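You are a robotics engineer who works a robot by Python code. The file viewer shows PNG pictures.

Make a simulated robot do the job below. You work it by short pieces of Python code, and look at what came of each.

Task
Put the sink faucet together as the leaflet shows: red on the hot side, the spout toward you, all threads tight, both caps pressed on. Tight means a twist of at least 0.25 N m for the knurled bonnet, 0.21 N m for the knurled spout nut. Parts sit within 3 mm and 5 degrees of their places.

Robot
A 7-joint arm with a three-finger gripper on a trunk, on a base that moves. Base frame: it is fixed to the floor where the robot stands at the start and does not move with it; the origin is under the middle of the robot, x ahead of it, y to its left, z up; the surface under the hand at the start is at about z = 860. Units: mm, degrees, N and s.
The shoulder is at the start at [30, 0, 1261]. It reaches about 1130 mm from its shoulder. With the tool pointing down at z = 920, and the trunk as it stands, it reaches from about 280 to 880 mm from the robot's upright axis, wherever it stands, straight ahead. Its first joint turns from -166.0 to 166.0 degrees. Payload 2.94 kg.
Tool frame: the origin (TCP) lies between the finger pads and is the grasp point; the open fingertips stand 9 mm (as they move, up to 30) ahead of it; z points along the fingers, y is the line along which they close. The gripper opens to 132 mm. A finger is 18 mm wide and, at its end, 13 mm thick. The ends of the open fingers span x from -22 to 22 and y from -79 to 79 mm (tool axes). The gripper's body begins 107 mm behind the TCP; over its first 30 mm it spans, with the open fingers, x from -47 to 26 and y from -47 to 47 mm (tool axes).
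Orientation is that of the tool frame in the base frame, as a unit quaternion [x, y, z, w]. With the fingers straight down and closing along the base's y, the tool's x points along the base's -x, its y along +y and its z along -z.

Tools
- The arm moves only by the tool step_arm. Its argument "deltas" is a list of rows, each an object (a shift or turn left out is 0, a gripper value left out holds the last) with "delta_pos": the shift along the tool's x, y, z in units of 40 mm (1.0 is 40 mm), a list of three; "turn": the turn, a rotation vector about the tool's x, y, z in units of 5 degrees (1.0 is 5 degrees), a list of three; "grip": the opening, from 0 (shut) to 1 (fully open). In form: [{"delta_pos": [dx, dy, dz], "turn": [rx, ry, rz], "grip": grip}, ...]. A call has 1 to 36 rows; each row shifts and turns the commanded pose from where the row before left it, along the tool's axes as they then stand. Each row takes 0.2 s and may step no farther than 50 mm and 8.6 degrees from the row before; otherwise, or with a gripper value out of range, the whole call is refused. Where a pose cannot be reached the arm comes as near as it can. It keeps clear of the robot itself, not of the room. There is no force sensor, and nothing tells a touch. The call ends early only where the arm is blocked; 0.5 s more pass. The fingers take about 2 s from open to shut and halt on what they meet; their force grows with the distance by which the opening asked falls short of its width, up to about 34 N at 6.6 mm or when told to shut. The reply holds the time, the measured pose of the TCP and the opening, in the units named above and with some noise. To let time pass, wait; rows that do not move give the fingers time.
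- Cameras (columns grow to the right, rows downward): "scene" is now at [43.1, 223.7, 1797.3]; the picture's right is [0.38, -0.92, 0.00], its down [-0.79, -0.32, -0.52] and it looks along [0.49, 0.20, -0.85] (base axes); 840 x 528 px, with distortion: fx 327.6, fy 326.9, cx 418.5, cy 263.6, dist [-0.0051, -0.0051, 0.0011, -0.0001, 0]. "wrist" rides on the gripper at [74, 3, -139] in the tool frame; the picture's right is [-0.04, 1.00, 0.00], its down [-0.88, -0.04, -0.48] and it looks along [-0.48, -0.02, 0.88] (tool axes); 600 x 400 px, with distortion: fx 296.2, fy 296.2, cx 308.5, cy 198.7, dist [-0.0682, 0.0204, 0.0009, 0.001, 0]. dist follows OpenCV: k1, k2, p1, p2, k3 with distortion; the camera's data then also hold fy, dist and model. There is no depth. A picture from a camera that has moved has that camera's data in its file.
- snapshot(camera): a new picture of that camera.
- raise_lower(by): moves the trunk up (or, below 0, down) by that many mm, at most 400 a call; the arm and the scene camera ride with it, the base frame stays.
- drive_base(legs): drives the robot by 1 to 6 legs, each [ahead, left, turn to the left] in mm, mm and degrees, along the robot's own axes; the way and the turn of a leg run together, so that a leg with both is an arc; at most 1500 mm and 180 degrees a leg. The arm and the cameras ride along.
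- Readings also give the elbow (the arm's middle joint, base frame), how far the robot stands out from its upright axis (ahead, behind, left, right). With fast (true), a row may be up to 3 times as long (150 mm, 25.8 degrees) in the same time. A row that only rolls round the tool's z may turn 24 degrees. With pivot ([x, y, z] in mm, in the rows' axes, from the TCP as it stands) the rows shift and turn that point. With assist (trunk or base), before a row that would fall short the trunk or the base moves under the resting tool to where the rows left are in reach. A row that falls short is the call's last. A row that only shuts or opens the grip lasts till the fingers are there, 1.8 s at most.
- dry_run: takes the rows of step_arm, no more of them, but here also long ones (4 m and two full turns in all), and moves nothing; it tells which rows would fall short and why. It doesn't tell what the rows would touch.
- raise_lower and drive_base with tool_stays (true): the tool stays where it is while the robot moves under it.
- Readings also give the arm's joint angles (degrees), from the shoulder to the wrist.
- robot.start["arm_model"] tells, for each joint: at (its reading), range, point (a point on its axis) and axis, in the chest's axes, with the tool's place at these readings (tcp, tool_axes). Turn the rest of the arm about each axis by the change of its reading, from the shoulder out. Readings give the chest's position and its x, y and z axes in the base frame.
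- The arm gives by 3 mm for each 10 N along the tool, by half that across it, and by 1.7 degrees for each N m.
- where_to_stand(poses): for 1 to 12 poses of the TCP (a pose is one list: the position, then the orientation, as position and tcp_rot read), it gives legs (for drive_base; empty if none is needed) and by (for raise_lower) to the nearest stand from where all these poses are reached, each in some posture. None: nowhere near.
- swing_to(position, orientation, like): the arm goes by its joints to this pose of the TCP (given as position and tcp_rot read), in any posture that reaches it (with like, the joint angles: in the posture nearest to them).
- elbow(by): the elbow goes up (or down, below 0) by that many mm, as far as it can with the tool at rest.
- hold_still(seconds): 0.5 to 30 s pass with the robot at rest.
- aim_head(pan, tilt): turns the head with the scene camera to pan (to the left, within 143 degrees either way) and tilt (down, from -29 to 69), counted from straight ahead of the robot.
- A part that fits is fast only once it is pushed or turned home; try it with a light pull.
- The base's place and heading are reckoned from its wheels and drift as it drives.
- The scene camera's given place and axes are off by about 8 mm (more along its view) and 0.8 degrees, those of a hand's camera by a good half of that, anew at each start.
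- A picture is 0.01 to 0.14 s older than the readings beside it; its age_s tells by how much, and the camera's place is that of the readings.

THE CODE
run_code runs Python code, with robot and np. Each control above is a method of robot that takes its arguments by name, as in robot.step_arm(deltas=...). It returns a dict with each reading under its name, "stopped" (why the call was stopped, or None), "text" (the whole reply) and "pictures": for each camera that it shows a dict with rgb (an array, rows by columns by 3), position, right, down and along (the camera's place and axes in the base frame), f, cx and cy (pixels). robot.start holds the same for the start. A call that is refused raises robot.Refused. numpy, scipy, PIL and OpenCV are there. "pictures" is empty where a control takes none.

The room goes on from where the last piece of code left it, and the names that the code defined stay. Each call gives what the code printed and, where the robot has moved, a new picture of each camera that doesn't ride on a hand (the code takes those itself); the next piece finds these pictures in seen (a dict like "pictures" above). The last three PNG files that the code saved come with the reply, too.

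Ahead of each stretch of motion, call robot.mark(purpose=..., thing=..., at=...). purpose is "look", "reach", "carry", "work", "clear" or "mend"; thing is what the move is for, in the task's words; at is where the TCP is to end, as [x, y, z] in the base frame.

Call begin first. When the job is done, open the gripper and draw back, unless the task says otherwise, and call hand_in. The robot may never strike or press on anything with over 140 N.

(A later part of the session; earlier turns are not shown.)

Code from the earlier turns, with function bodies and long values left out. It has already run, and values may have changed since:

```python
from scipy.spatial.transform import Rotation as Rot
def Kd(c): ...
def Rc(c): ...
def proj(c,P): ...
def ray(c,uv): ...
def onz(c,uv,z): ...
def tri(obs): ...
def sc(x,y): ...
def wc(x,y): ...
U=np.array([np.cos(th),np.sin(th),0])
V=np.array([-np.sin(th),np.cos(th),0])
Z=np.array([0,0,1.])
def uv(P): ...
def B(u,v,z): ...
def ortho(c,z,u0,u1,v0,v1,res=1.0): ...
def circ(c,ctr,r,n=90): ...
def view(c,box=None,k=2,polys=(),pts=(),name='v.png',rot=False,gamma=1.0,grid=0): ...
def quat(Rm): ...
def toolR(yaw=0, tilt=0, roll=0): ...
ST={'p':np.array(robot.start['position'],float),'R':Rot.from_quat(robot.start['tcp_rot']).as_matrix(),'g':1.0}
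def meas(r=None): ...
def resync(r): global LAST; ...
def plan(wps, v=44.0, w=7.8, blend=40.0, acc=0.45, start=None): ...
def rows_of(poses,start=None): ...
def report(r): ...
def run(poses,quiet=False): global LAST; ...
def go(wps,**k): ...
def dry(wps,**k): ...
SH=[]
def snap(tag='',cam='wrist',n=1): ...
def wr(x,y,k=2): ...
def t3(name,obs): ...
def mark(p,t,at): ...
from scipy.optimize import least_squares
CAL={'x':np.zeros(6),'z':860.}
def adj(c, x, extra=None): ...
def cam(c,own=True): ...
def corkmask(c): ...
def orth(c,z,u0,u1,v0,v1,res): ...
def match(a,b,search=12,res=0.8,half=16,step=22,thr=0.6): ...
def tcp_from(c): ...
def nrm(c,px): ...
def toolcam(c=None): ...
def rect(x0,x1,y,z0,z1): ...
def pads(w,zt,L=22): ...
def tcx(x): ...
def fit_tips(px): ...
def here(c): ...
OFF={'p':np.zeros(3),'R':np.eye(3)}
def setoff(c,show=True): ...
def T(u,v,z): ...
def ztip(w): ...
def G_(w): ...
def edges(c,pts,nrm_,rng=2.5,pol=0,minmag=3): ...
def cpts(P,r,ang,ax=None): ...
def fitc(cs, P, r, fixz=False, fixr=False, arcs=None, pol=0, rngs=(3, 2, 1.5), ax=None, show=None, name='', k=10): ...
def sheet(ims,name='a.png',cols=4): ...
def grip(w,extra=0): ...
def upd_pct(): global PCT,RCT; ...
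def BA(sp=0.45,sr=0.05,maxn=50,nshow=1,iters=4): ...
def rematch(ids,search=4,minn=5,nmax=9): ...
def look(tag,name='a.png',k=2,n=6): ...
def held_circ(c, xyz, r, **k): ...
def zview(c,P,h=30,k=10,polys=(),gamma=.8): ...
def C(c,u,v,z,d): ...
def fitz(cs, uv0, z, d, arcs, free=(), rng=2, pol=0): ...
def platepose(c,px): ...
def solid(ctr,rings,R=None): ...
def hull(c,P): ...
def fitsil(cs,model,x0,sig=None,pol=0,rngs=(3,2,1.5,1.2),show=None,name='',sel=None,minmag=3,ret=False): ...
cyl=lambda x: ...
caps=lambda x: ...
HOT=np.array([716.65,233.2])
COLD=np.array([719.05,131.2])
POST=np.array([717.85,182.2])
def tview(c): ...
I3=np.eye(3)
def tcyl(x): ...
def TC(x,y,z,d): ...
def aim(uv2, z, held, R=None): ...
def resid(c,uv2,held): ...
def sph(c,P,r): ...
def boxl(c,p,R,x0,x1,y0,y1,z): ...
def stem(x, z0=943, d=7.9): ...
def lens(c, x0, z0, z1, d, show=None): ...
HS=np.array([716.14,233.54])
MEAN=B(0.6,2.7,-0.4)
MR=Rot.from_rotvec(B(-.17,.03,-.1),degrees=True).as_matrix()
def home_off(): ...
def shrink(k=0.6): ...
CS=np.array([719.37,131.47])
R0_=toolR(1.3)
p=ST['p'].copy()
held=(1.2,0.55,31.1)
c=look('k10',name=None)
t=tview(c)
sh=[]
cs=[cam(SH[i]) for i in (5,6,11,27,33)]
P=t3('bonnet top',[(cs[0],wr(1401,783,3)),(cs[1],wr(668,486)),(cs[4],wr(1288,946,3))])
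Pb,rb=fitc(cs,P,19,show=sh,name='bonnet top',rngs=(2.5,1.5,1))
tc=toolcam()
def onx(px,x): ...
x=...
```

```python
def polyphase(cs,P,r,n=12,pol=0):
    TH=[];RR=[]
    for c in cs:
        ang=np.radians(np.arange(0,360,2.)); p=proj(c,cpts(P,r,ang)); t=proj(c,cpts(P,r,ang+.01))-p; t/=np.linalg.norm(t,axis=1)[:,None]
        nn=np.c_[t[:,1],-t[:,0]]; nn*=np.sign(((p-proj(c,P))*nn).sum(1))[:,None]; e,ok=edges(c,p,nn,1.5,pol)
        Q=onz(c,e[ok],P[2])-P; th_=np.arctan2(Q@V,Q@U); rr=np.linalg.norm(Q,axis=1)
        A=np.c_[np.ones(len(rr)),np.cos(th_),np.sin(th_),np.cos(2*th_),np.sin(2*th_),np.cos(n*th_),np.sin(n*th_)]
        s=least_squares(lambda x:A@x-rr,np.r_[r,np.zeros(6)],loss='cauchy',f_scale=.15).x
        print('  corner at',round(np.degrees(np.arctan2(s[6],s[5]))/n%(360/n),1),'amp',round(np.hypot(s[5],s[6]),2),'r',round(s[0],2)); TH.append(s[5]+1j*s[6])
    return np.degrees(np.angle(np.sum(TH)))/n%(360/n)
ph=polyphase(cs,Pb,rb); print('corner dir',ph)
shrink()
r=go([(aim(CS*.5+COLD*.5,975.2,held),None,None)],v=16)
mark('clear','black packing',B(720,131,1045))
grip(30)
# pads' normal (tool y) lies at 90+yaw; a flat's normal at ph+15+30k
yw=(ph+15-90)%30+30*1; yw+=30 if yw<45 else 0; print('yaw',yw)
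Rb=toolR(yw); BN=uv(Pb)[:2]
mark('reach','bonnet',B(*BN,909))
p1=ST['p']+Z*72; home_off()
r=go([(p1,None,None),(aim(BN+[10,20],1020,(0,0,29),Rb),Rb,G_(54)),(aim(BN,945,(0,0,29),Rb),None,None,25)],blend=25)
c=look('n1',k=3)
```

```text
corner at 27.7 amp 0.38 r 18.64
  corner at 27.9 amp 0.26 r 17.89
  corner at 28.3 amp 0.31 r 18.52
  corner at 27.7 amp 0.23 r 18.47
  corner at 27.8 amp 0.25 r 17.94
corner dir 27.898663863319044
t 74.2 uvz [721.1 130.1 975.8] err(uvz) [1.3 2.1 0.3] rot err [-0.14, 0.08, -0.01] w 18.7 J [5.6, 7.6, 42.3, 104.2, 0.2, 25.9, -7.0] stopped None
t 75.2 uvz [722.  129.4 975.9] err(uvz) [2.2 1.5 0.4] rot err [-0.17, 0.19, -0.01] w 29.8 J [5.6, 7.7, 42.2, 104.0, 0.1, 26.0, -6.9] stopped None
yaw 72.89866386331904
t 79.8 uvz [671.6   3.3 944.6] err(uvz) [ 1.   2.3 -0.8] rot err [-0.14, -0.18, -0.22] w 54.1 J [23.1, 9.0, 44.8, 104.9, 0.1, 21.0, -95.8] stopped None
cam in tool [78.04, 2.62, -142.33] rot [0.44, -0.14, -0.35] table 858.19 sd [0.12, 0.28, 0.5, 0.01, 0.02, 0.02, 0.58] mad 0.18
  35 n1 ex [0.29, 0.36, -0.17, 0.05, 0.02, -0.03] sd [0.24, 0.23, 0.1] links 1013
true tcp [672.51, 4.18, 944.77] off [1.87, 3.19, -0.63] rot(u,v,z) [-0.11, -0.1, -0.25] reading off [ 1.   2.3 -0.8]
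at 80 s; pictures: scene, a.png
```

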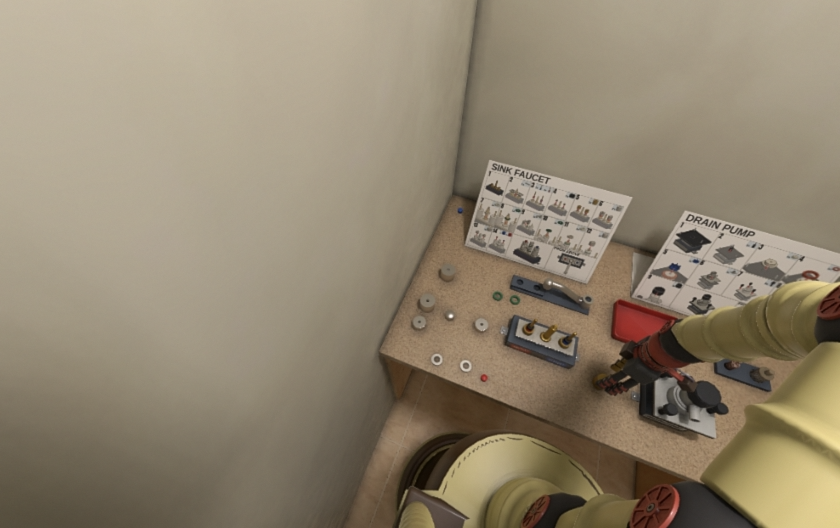

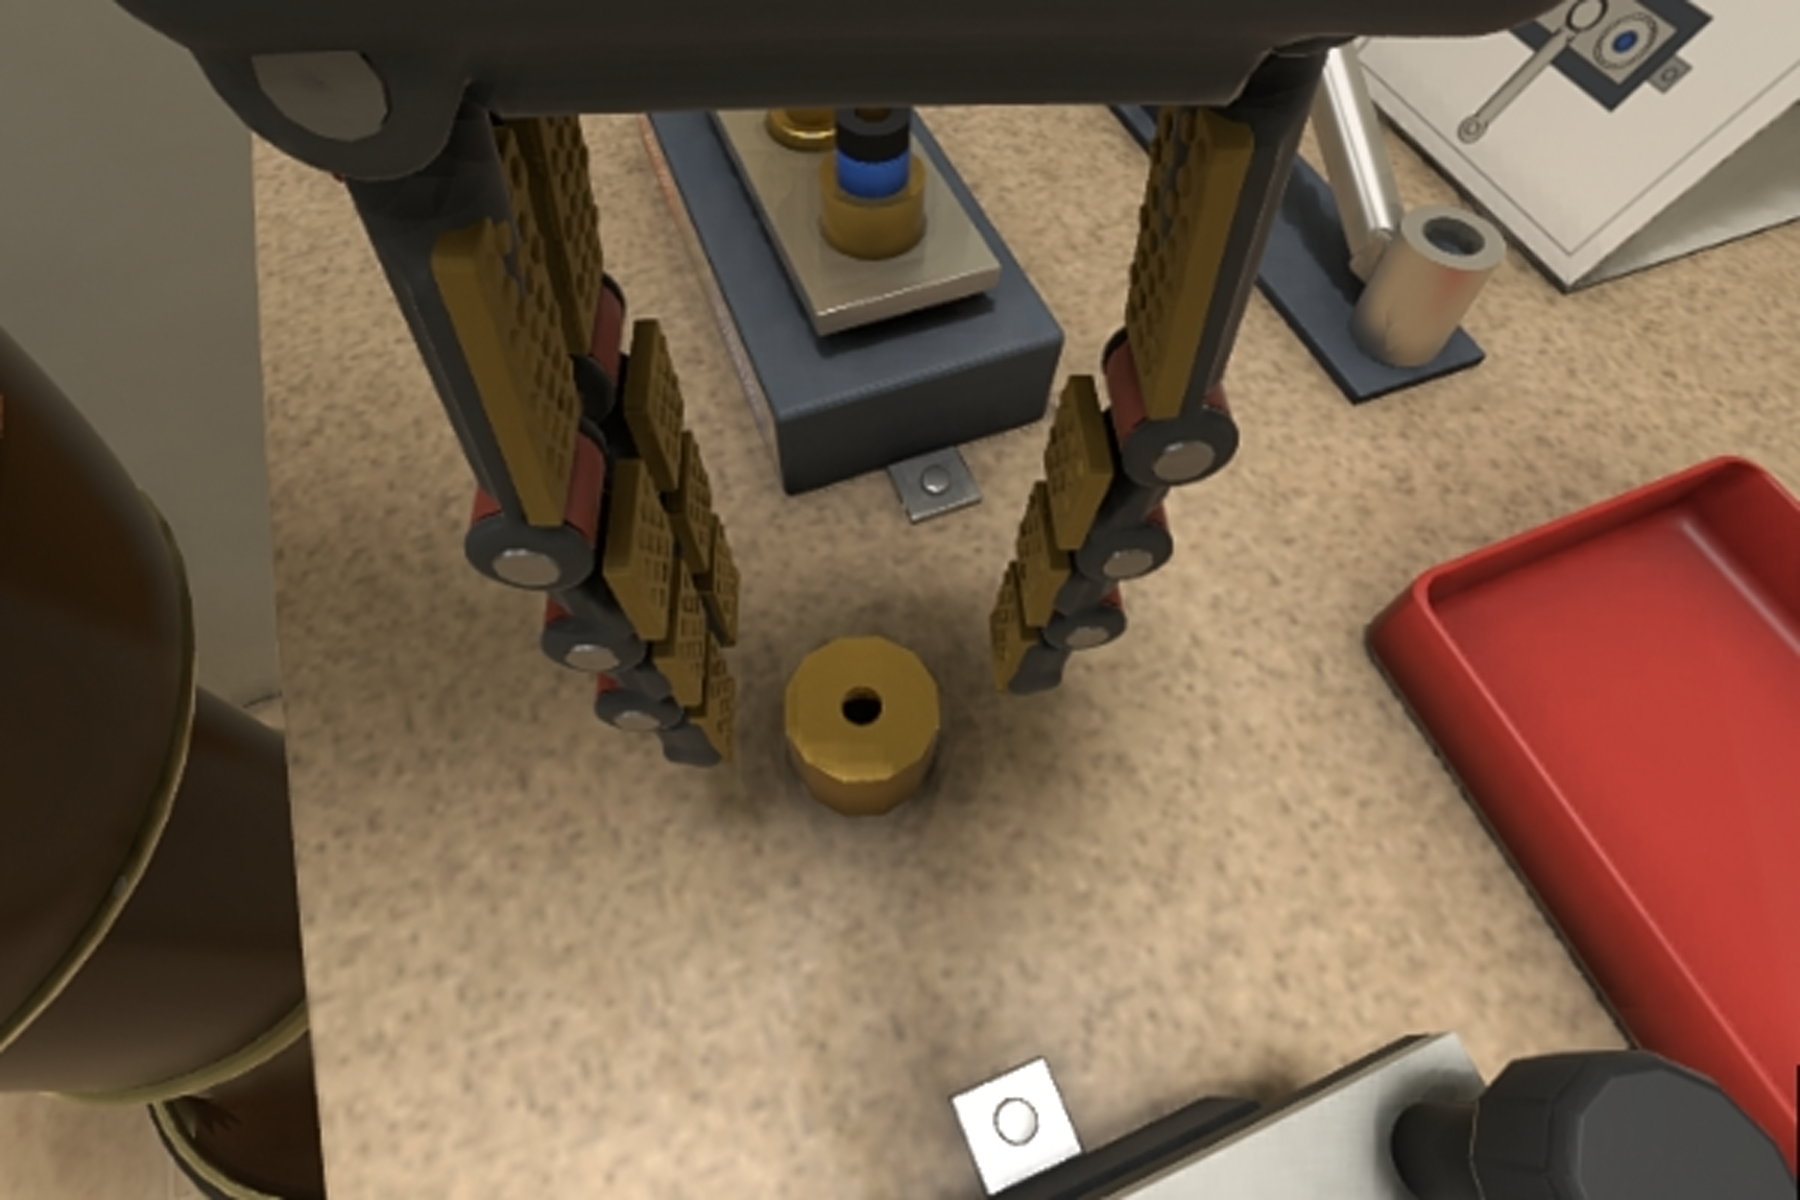

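```python
c35=cam(SH[35]); Pb,_=fitc([c35,cam(SH[33]),cam(SH[11]),cam(SH[6])],Pb,4.8,name='bonnet hole',rngs=(1.5,1,1)); BN=uv(Pb)[:2]
shrink(0.5)
r=go([(aim(BN,909,(0,0,25)),None,G_(48))],v=16)
r=grip(26)
c=look('n2',k=3); resid(c,BN,(0,0,19))
zt_=here(c)[0][2]-Pb[2]; print('top at tool z',zt_); sh=[]
hb,_=held_circ(c,(0,0,zt_),4.8,fixz=True,show=sh,rngs=(2,1.5,1)); held_circ(c,(0,0,zt_),18.3,fixz=True,show=sh,rngs=(2,1.5,1)); sheet(sh,'b.png')
```

```text
bonnet hole uvz [671.09, 3.44, 890.11] dia 9.55 n 289 mad 0.09
t 81.6 uvz [670.7   6.  908.8] err(uvz) [ 0.9  5.4 -0.7] rot err [-0.02, 0.16, -0.22] w 49.6 J [23.1, 12.9, 46.8, 102.7, 0.0, 17.4, -95.7] stopped None
t 82.7 uvz [672.1   4.4 908.4] err(uvz) [ 2.3  3.8 -1.1] rot err [-0.02, 0.16, -0.22] w 35.9 J [23.1, 13.0, 46.8, 102.6, 0.1, 17.6, -95.8] stopped None
cam in tool [78.0, 2.62, -142.33] rot [0.44, -0.14, -0.35] table 858.15 sd [0.11, 0.27, 0.5, 0.01, 0.02, 0.02, 0.58] mad 0.18
  36 n2 ex [-0.15, 0.34, 0.09, -0.0, -0.05, -0.04] sd [0.21, 0.21, 0.1] links 1008
true tcp [672.03, 4.31, 908.97] off [2.22, 3.76, -0.54] rot(u,v,z) [0.0, 0.15, -0.25] reading off [ 2.3  3.8 -1.1]
held point at [671.98, 4.31, 889.97] miss [0.9, 0.87]
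top at tool z 18.8584328511879
 uvz [671.26, 3.34, 890.11] dia 9.76 n 74 mad 0.05
   tool [1.15, 0.4, 18.86]
 uvz [671.18, 3.31, 890.11] dia 36.73 n 71 mad 0.25
   tool [1.2, 0.47, 18.86]
at 83 s; pictures: scene, a.png, b.png
```

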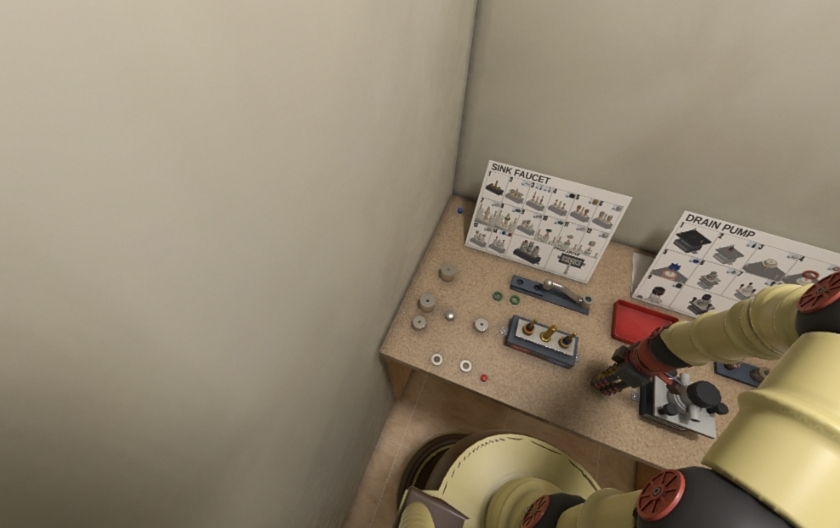

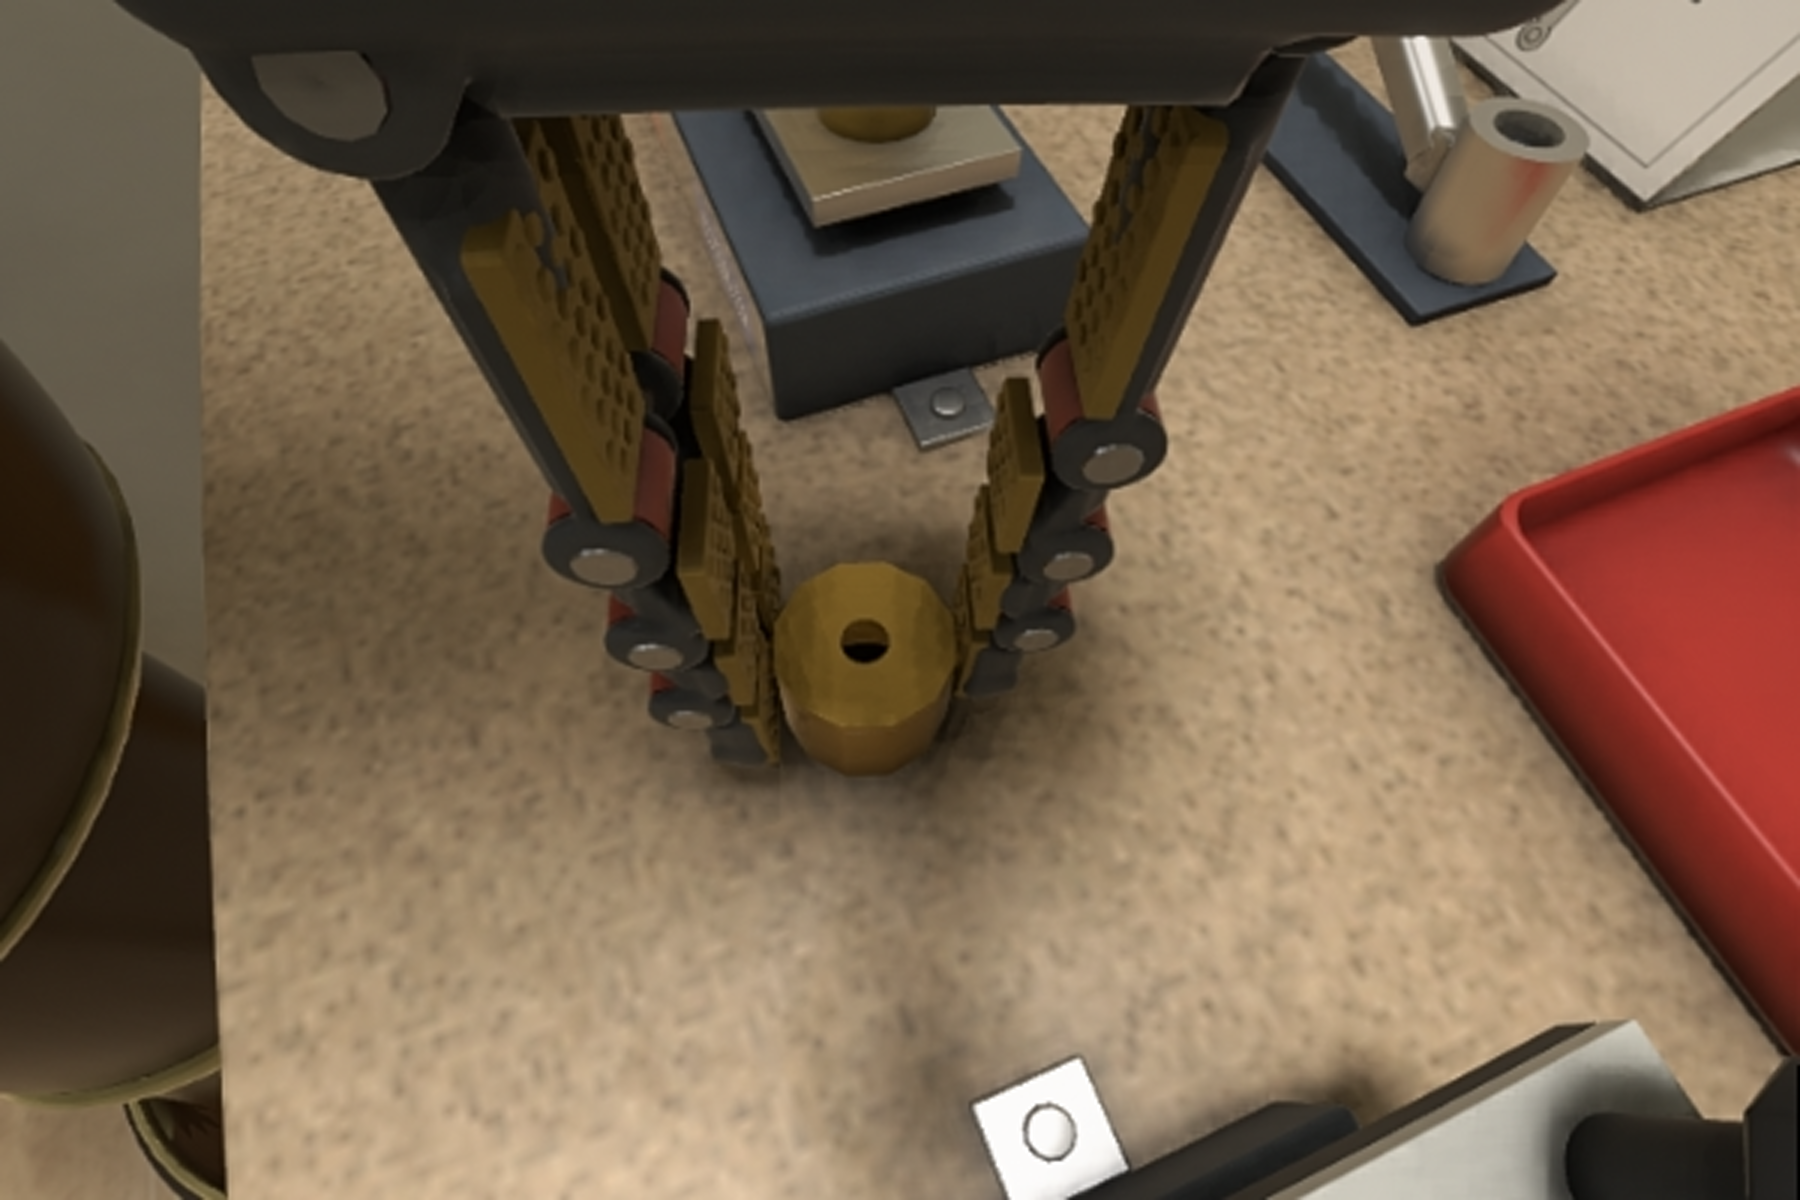

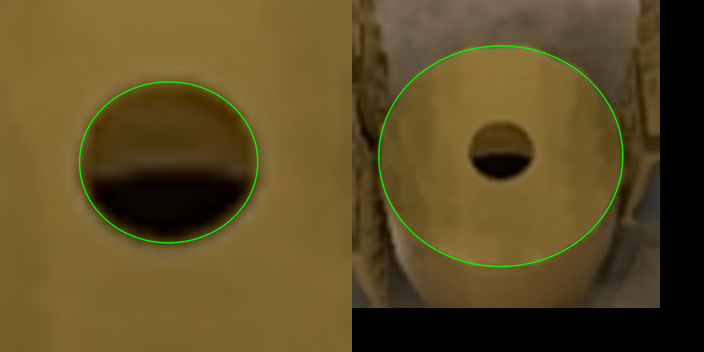

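```python
cs=[cam(SH[i]) for i in (33,34)]; sh=[]
xs=fitsil(cs,stem,[*HS,995.1,*HOT],sig=[9,9,.01,9,9],show=sh,name='red stem',rngs=(2,1.5,1),pol=0) if False else fitsil(cs,lambda x:stem(x,951),[*HS,995.1,*HOT],sig=[9,9,.01,9,9],show=sh,name='red stem',rngs=(2,1.5,1))
HS=xs[:2]; held=(1.15,0.4,30); Rh=toolR(136)
mark('carry','bonnet',B(*HOT,980))
p=ST['p'].copy(); home_off()
wp=[(p+Z*110,toolR(88),None),(aim(HS-[25,90],1085,held,Rh),toolR(120),None),(aim(HS,1085,held,Rh),Rh,None),(aim(HS,1032,held,Rh),None,None,16)]
dry(wp,blend=25)
r=go(wp,blend=25)
c=look('n3',k=3); resid(c,HS,held); hb,_=held_circ(c,(1.15,.4,18.86),4.8,fixz=True,rngs=(2,1.5,1))
```

```text
red stem [716.12, 234.02, 995.1, 715.63, 232.44] n 216 mad 0.21
13 rows; every row is in reach
t 86.5 uvz [ 714.3  236.8 1031.3] err(uvz) [-0.7  4.3 -1.1] rot err [-0.01, -0.11, -0.1] w 35.9 J [-8.1, 2.5, 38.6, 106.9, -0.1, 31.8, -127.6] stopped None
cam in tool [78.09, 2.58, -142.39] rot [0.44, -0.15, -0.35] table 858.23 sd [0.11, 0.27, 0.5, 0.01, 0.01, 0.02, 0.57] mad 0.17
  37 n3 ex [0.71, 0.01, -0.17, 0.02, 0.01, -0.04] sd [0.22, 0.2, 0.09] links 1227
true tcp [715.37, 236.35, 1031.12] off [0.38, 3.85, -1.28] rot(u,v,z) [-0.09, -0.06, -0.13] reading off [-0.7  4.3 -1.1]
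held point at [715.95, 235.22, 1001.12] miss [-0.17, 1.2]
 uvz [716.01, 235.16, 1012.26] dia 9.83 n 74 mad 0.05
   tool [1.25, 0.41, 18.86]
at 87 s; pictures: scene, a.png
```

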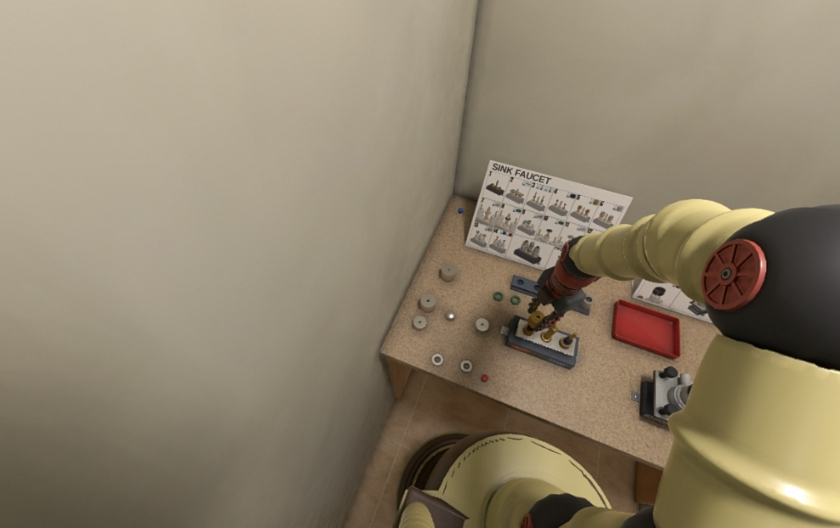

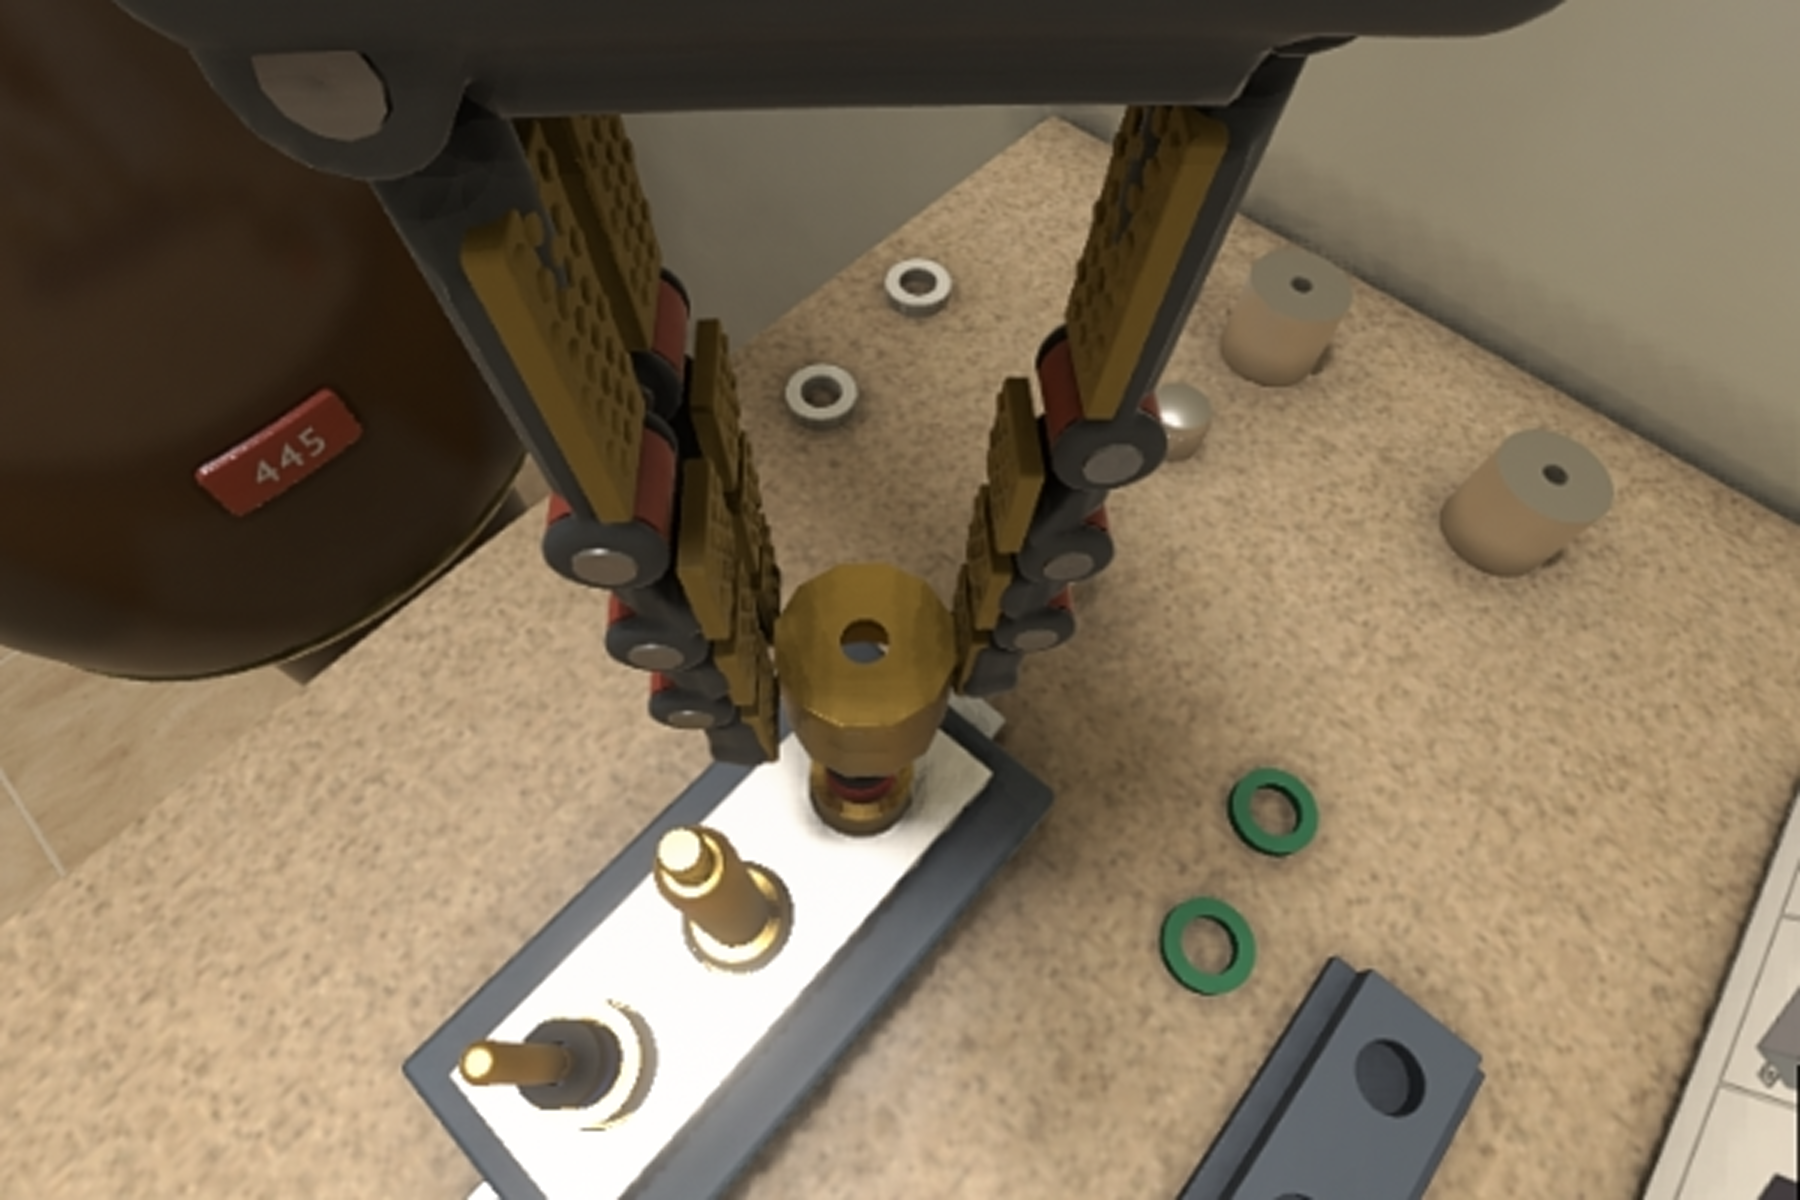

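```python
for i in (27,30,33,34,37,22,11): fitc([cam(SH[i])],B(*POST,1001),4,fixz=True,name='post %d'%i,rngs=(1.5,1,1))
c37=cam(SH[37]); fitc([c37],B(*HOT,932.2),14.5,fixz=True,fixr=True,arcs=[[(250,380)]],name='hot',rngs=(1.5,1))
HS=np.array([716.15,233.8]); held=(1.2,0.4,30); shrink(0.7)
r=go([(aim(HS,1028,held),None,None,3),(aim(HS,1008,held),None,None,6)],blend=1)
c=look('n4',k=3); resid(c,HOT,(1.2,.4,50.8)); hb,_=held_circ(c,(1.15,.4,18.86),18.3,fixz=True,rngs=(2,1.5,1))
```

```text
post 27 uvz [717.53, 182.34, 1001.0] dia 7.89 n 74 mad 0.07
post 30 uvz [717.5, 182.52, 1001.0] dia 7.86 n 71 mad 0.06
post 33 uvz [717.61, 182.26, 1001.0] dia 7.91 n 61 mad 0.08
post 34 uvz [717.6, 182.32, 1001.0] dia 7.97 n 69 mad 0.12
post 37 uvz [717.37, 182.19, 1001.0] dia 8.0 n 74 mad 0.07
post 22 uvz [717.59, 182.57, 1001.0] dia 8.53 n 64 mad 0.13
post 11 uvz [717.76, 182.44, 1001.0] dia 7.98 n 71 mad 0.09
hot uvz [716.75, 233.55, 932.2] dia 29.0 n 26 mad 0.18
t 88.1 uvz [ 716.1  235.2 1007.9] err(uvz) [ 1.   3.7 -1.1] rot err [-0.01, -0.11, -0.1] w 35.9 J [-8.0, 4.6, 40.1, 106.1, -0.3, 29.0, -127.5] stopped None
cam in tool [78.06, 2.55, -142.38] rot [0.44, -0.15, -0.35] table 858.23 sd [0.1, 0.27, 0.5, 0.01, 0.01, 0.02, 0.57] mad 0.17
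  38 n4 ex [-0.16, 0.28, 0.05, 0.03, 0.01, -0.01] sd [0.19, 0.18, 0.09] links 1896
true tcp [715.72, 235.88, 1007.53] off [0.63, 4.42, -1.49] rot(u,v,z) [-0.12, -0.04, -0.14] reading off [ 1.   3.7 -1.1]
held point at [716.34, 234.65, 956.74] miss [-0.31, 1.45]
 uvz [716.31, 234.66, 988.68] dia 36.69 n 69 mad 0.31
   tool [1.23, 0.44, 18.86]
at 88 s; pictures: scene, a.png
```

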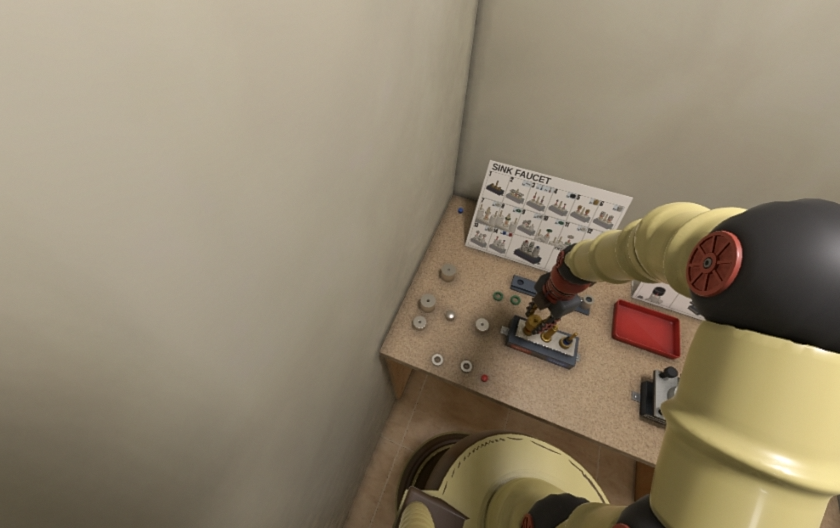

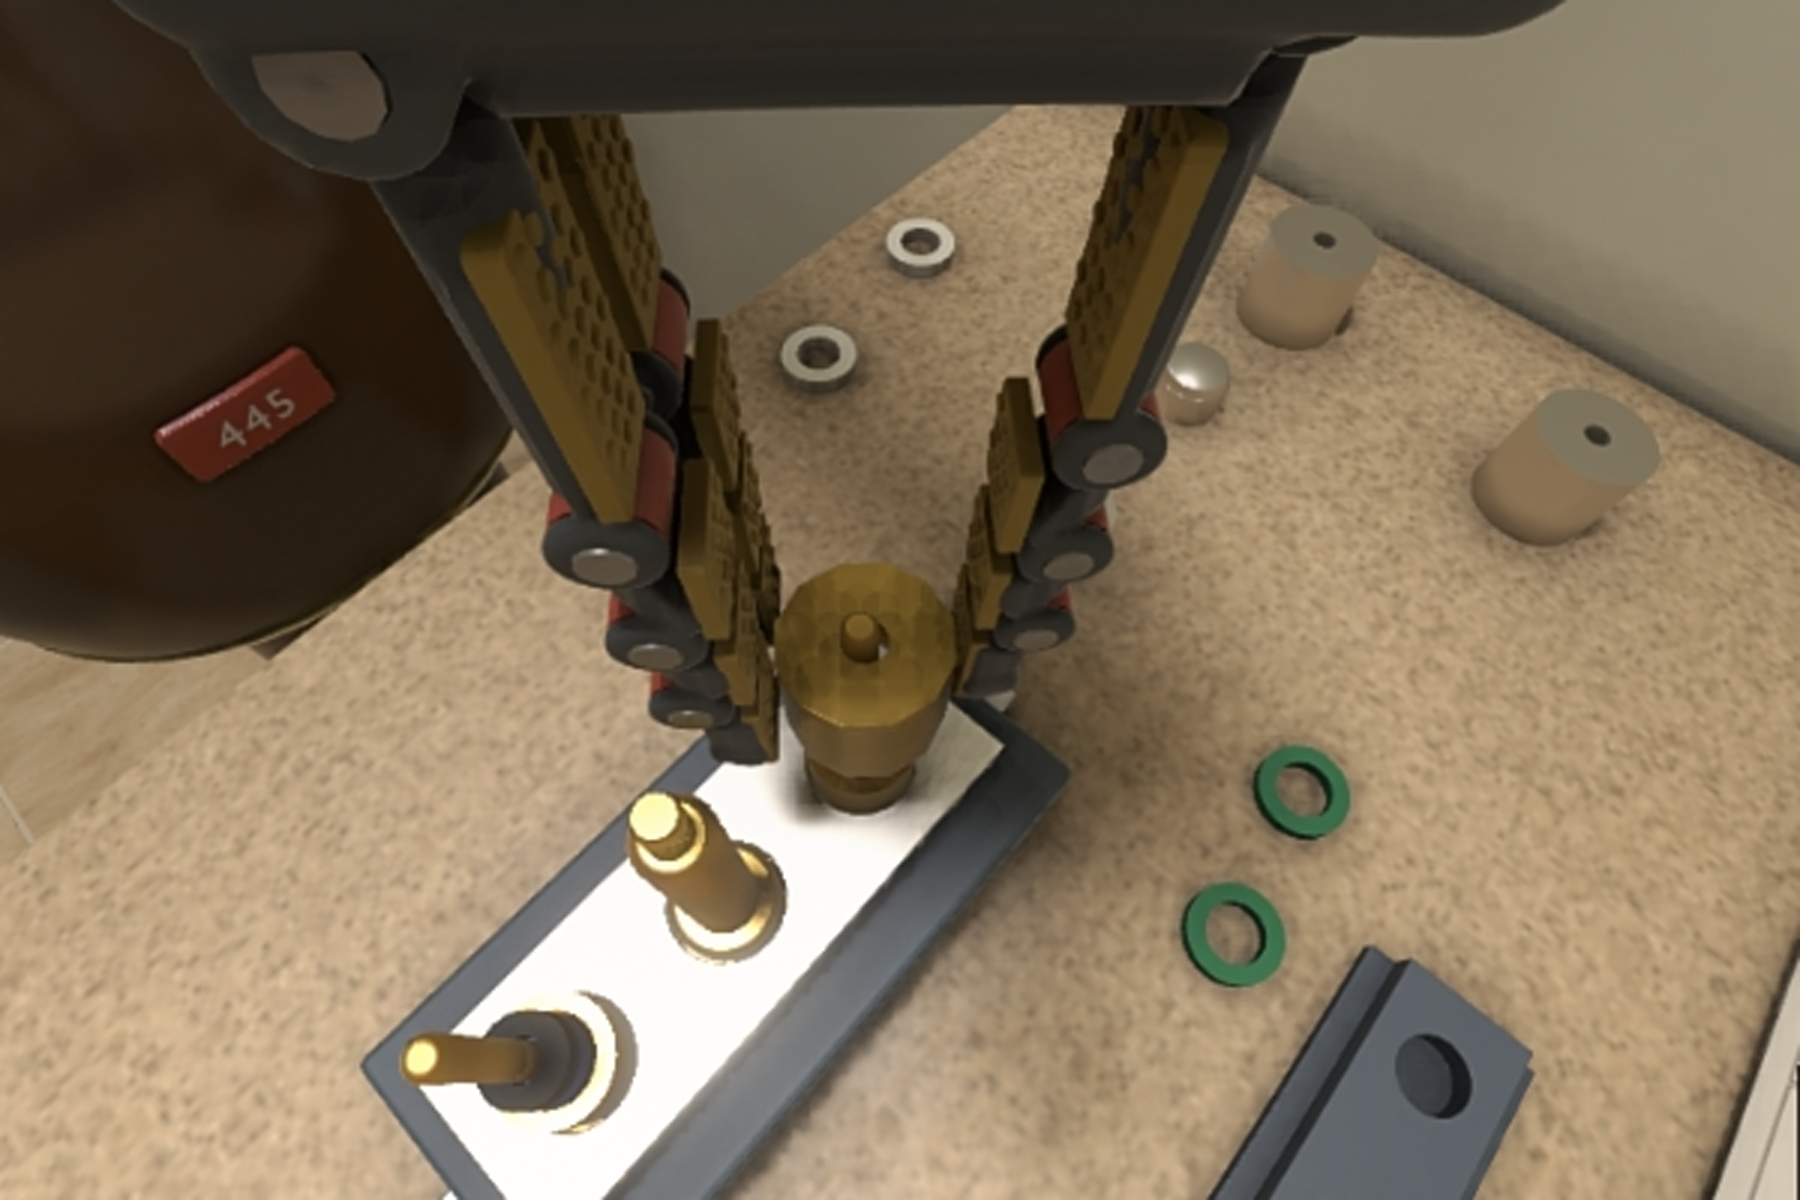

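```python
POST=np.array([717.57,182.36]); HOT=np.array([716.55,233.3]); COLD=np.array([718.8,131.35]); held=(1.2,0.42,50.8)
r=go([(aim(HOT,986,held),None,None)],v=10)
c=look('n5',name=None); resid(c,HOT,held); hb,_=held_circ(c,(1.15,.4,18.86),18.3,fixz=True,rngs=(2,1.5,1))
view(c,(260,110,370,230),7,name='a.png',rot=True,gamma=.7);
```

```text
t 89.4 uvz [716.7 233.3 988.1] err(uvz) [1.4 3.2 0.6] rot err [-0.01, -0.11, -0.1] w 35.9 J [-7.8, 6.6, 41.3, 105.2, -0.2, 26.7, -127.9] stopped None
cam in tool [78.03, 2.53, -142.36] rot [0.44, -0.15, -0.35] table 858.25 sd [0.09, 0.27, 0.49, 0.01, 0.01, 0.02, 0.57] mad 0.17
  39 n5 ex [-0.18, 0.15, -0.22, 0.0, 0.02, -0.03] sd [0.17, 0.17, 0.09] links 1813
true tcp [716.69, 234.12, 986.98] off [1.38, 3.99, -0.5] rot(u,v,z) [-0.11, -0.05, -0.13] reading off [1.4 3.2 0.6]
held point at [717.3, 232.88, 936.19] miss [0.75, -0.42]
 uvz [717.24, 232.96, 968.13] dia 36.74 n 67 mad 0.28
   tool [1.17, 0.43, 18.86]
at 89 s; pictures: scene, a.png
```

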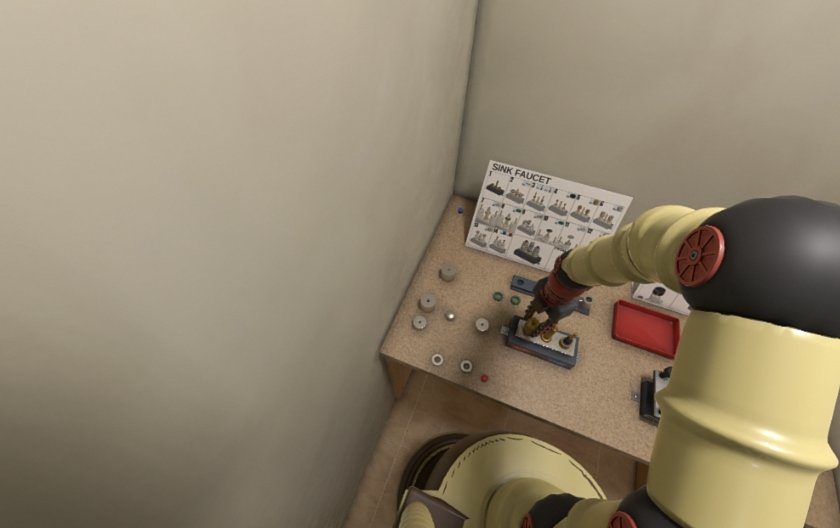

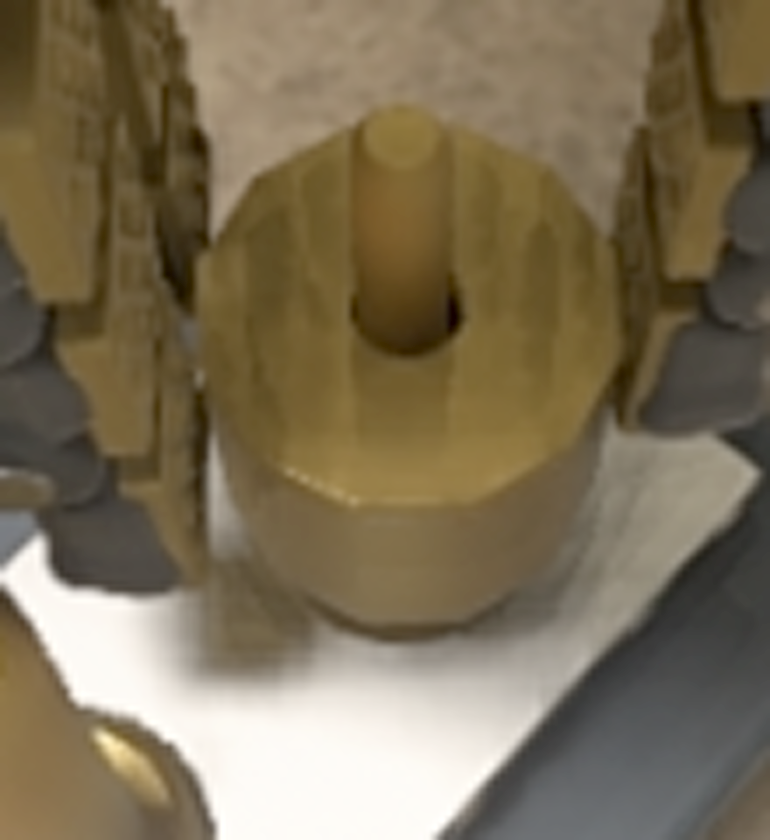

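```python
OFF['p']=B(1.0,4.0,-0.7)
r=go([(aim(HOT,984.5,held),None,None,3),(aim(HOT,977.5,held),None,None,4)],blend=.5)
c=look('n6',name=None); resid(c,HOT,held); hb,_=held_circ(c,(1.15,.4,18.86),18.3,fixz=True,rngs=(2,1.5,1))
view(c,(260,110,370,230),7,name='a.png',rot=True,gamma=.7);
```

```text
t 90.6 uvz [716.3 233.9 976.5] err(uvz) [ 1.3  3.4 -1.7] rot err [-0.01, -0.11, -0.1] w 35.9 J [-7.8, 7.4, 41.9, 105.0, -0.3, 25.5, -127.7] stopped None
cam in tool [77.99, 2.52, -142.34] rot [0.44, -0.16, -0.35] table 858.23 sd [0.09, 0.27, 0.49, 0.01, 0.01, 0.02, 0.57] mad 0.17
  40 n6 ex [-0.45, 0.37, -0.04, 0.0, -0.05, -0.03] sd [0.16, 0.16, 0.08] links 2141
true tcp [715.65, 234.32, 976.88] off [0.72, 3.78, -1.32] rot(u,v,z) [-0.14, -0.09, -0.13] reading off [ 1.3  3.4 -1.7]
held point at [716.31, 233.06, 926.08] miss [-0.24, -0.24]
 uvz [716.24, 233.11, 958.02] dia 36.67 n 65 mad 0.26
   tool [1.21, 0.44, 18.86]
at 91 s; pictures: scene, a.png
```

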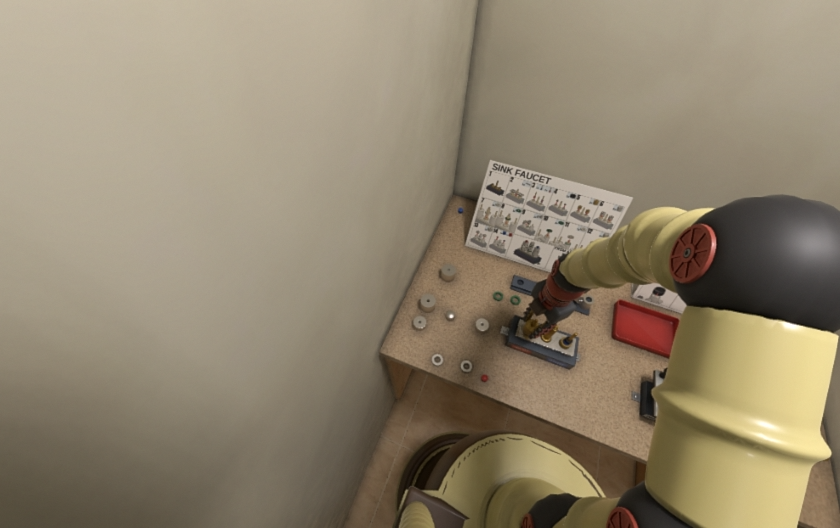

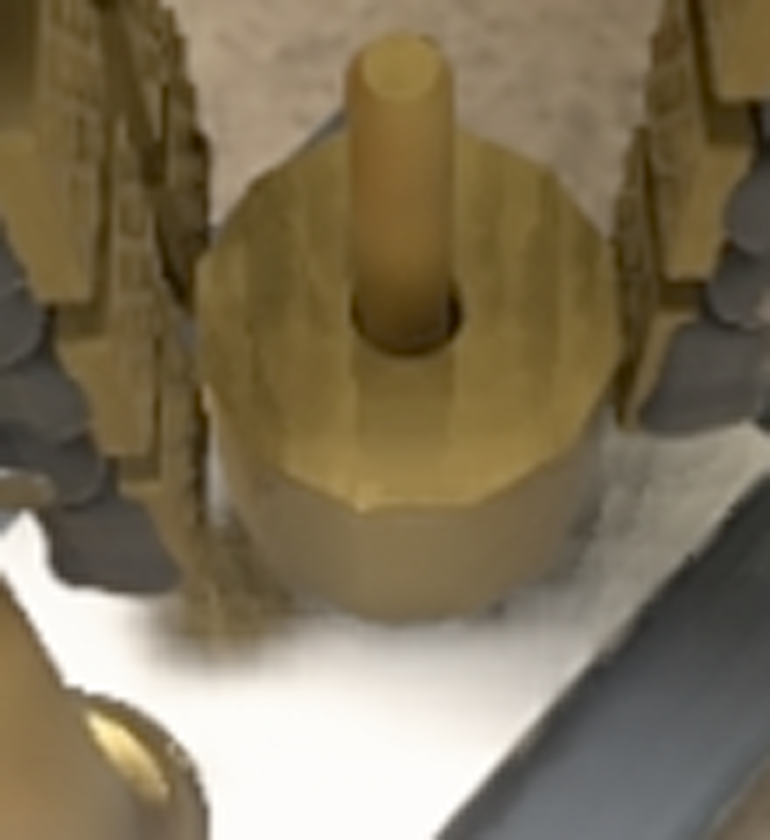

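```python
OFF['p']=B(0.85,3.9,-1.0)
r=go([(aim(HOT,971.5,held),None,None,4)])
c=look('n7',name=None); resid(c,HOT,held); hb,_=held_circ(c,(1.15,.4,18.86),18.3,fixz=True,rngs=(2,1.5,1))
view(c,(260,110,370,230),7,name='a.png',rot=True,gamma=.7);
```

```text
t 91.4 uvz [716.3 233.9 976.5] err(uvz) [1.2 3.3 4. ] rot err [-0.01, -0.11, -0.1] w 35.9 J [-7.8, 7.7, 41.9, 104.6, -0.2, 25.6, -127.8] stopped None
cam in tool [77.96, 2.51, -142.33] rot [0.44, -0.16, -0.35] table 858.22 sd [0.09, 0.27, 0.49, 0.01, 0.01, 0.02, 0.57] mad 0.17
  41 n7 ex [-0.33, 0.29, -0.1, -0.0, -0.03, -0.03] sd [0.15, 0.15, 0.08] links 2444
true tcp [715.69, 234.25, 976.84] off [0.64, 3.59, 4.34] rot(u,v,z) [-0.13, -0.07, -0.13] reading off [1.2 3.3 4. ]
held point at [716.32, 233.0, 926.05] miss [-0.23, -0.3]
 uvz [716.25, 233.08, 957.99] dia 36.65 n 63 mad 0.25
   tool [1.17, 0.43, 18.86]
at 91 s; pictures: scene, a.png
```

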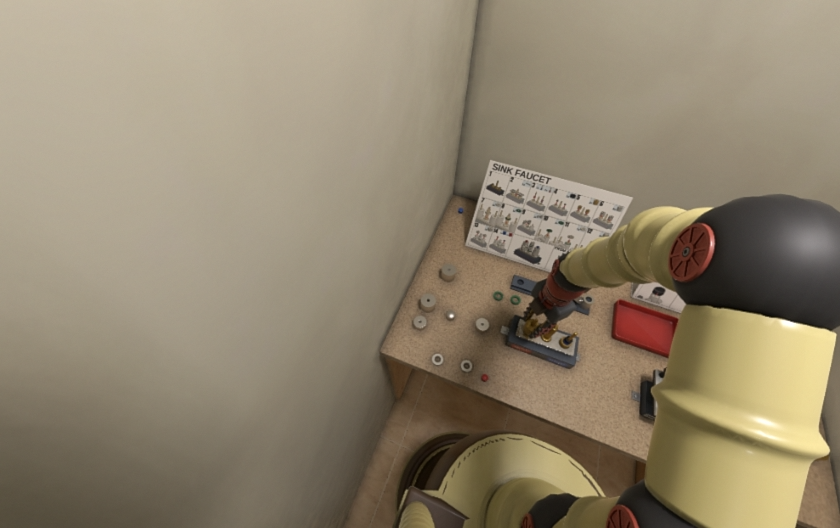

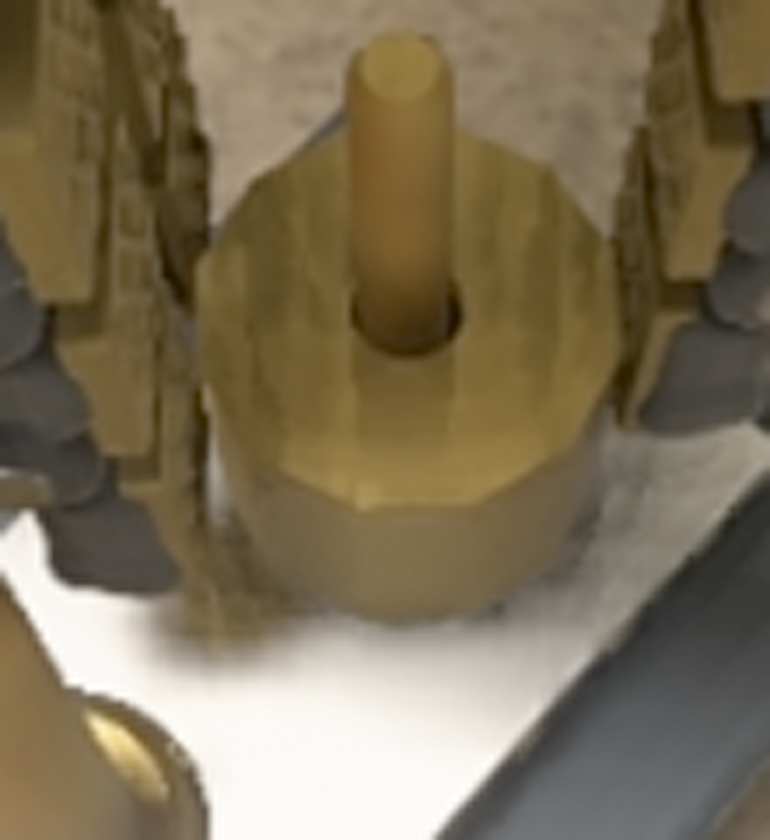

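```python
def yaw_of(R): x=uv(R[:,0]); return (np.degrees(np.arctan2(x[1],x[0]))-180+180)%360-180
def screw(axis,y0,y1,z0,z1,held,step=7.8,g=None,ramp=True):
    n=max(1,int(np.ceil(abs(y1-y0)/step))); 
    sp=np.ones(n)
    if ramp and n>2: sp=np.r_[.5,np.ones(n-1),.5]
    s=np.cumsum(sp)/sp.sum(); P=[]
    for f in s:
        R=toolR(y0+(y1-y0)*f); P.append((aim(axis,z0+(z1-z0)*f,held,R),R,ST['g'] if g is None else G_(g)))
    return run(P)
def hexphase(c,ctr,r,n=12,arcs=((-60,60),(120,240)),pol=0):
    # corner direction of the held nut's top, in tool axes (deg from +x), with its centre
    t=tview(c); P=np.array(ctr,float); ax=(I3[0],I3[1])
    ang=np.radians(np.concatenate([np.arange(a,b,1.5) for a,b in arcs])); p=proj(t,cpts(P,r,ang,ax)); tt=proj(t,cpts(P,r,ang+.01,ax))-p; tt/=np.linalg.norm(tt,axis=1)[:,None]
    nn=np.c_[tt[:,1],-tt[:,0]]; nn*=np.sign(((p-proj(t,P))*nn).sum(1))[:,None]; e,ok=edges(t,p,nn,2.5,pol,1.5)
    Q=onz(t,e[ok],P[2])[:,:2]; best=None
    def f(x):
        d=Q-x[:2]; th_=np.arctan2(d[:,1],d[:,0]); a=(th_-x[3])%(2*np.pi/n)-np.pi/n
        return np.linalg.norm(d,axis=1)*np.cos(a)-x[2]
    for a0 in np.radians(np.arange(0,360/n,5)):
        s=least_squares(f,[P[0],P[1],r*.98,a0],loss='cauchy',f_scale=.12)
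        if best is None or s.cost<best.cost: best=s
    x=best.x; print('   nut centre',np.round(x[:2],2).tolist(),'flats',round(2*x[2],2),'corner at',round(np.degrees(x[3])%(360/n),1),'mad',np.median(np.abs(best.fun)).round(2)); return x
for i in (36,40,41): hexphase(SH[i],(1.2,.42,18.86),18.3)
mark('work','bonnet',B(*HOT,974))
OFF['p']=B(0.75,3.5,-1.0)
screw(HOT,136,46,974.5,973.7,held)
c=look('n8',name=None); resid(c,HOT,held); hexphase(c,(1.2,.42,18.86),18.3)
view(c,(200,60,430,260),5,name='a.png',rot=True,gamma=.7);
```

```text
nut centre [1.14, 0.32] flats 36.33 corner at 14.9 mad 0.07
   nut centre [1.22, 0.34] flats 36.15 corner at 14.8 mad 0.07
   nut centre [1.21, 0.33] flats 36.15 corner at 14.6 mad 0.08
t 94.4 uvz [717.5 234.3 975.8] err(uvz) [0.6 3.9 1.1] rot err [-0.22, 0.27, 0.12] w 35.9 J [-7.5, 8.0, 41.8, 104.2, 0.2, 26.1, -38.6] stopped None
cam in tool [77.98, 2.49, -142.36] rot [0.44, -0.16, -0.35] table 858.24 sd [0.08, 0.27, 0.49, 0.01, 0.01, 0.02, 0.57] mad 0.17
  42 n8 ex [0.42, -0.04, -0.02, 0.07, 0.01, 0.06] sd [0.13, 0.12, 0.09] links 1238
true tcp [717.7, 233.9, 976.38] off [0.82, 3.41, 1.68] rot(u,v,z) [-0.03, 0.32, 0.14] reading off [0.6 3.9 1.1]
held point at [716.28, 233.3, 925.59] miss [-0.27, -0.0]
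   nut centre [1.25, 0.33] flats 36.36 corner at 13.8 mad 0.12
at 94 s; pictures: scene, a.png
```

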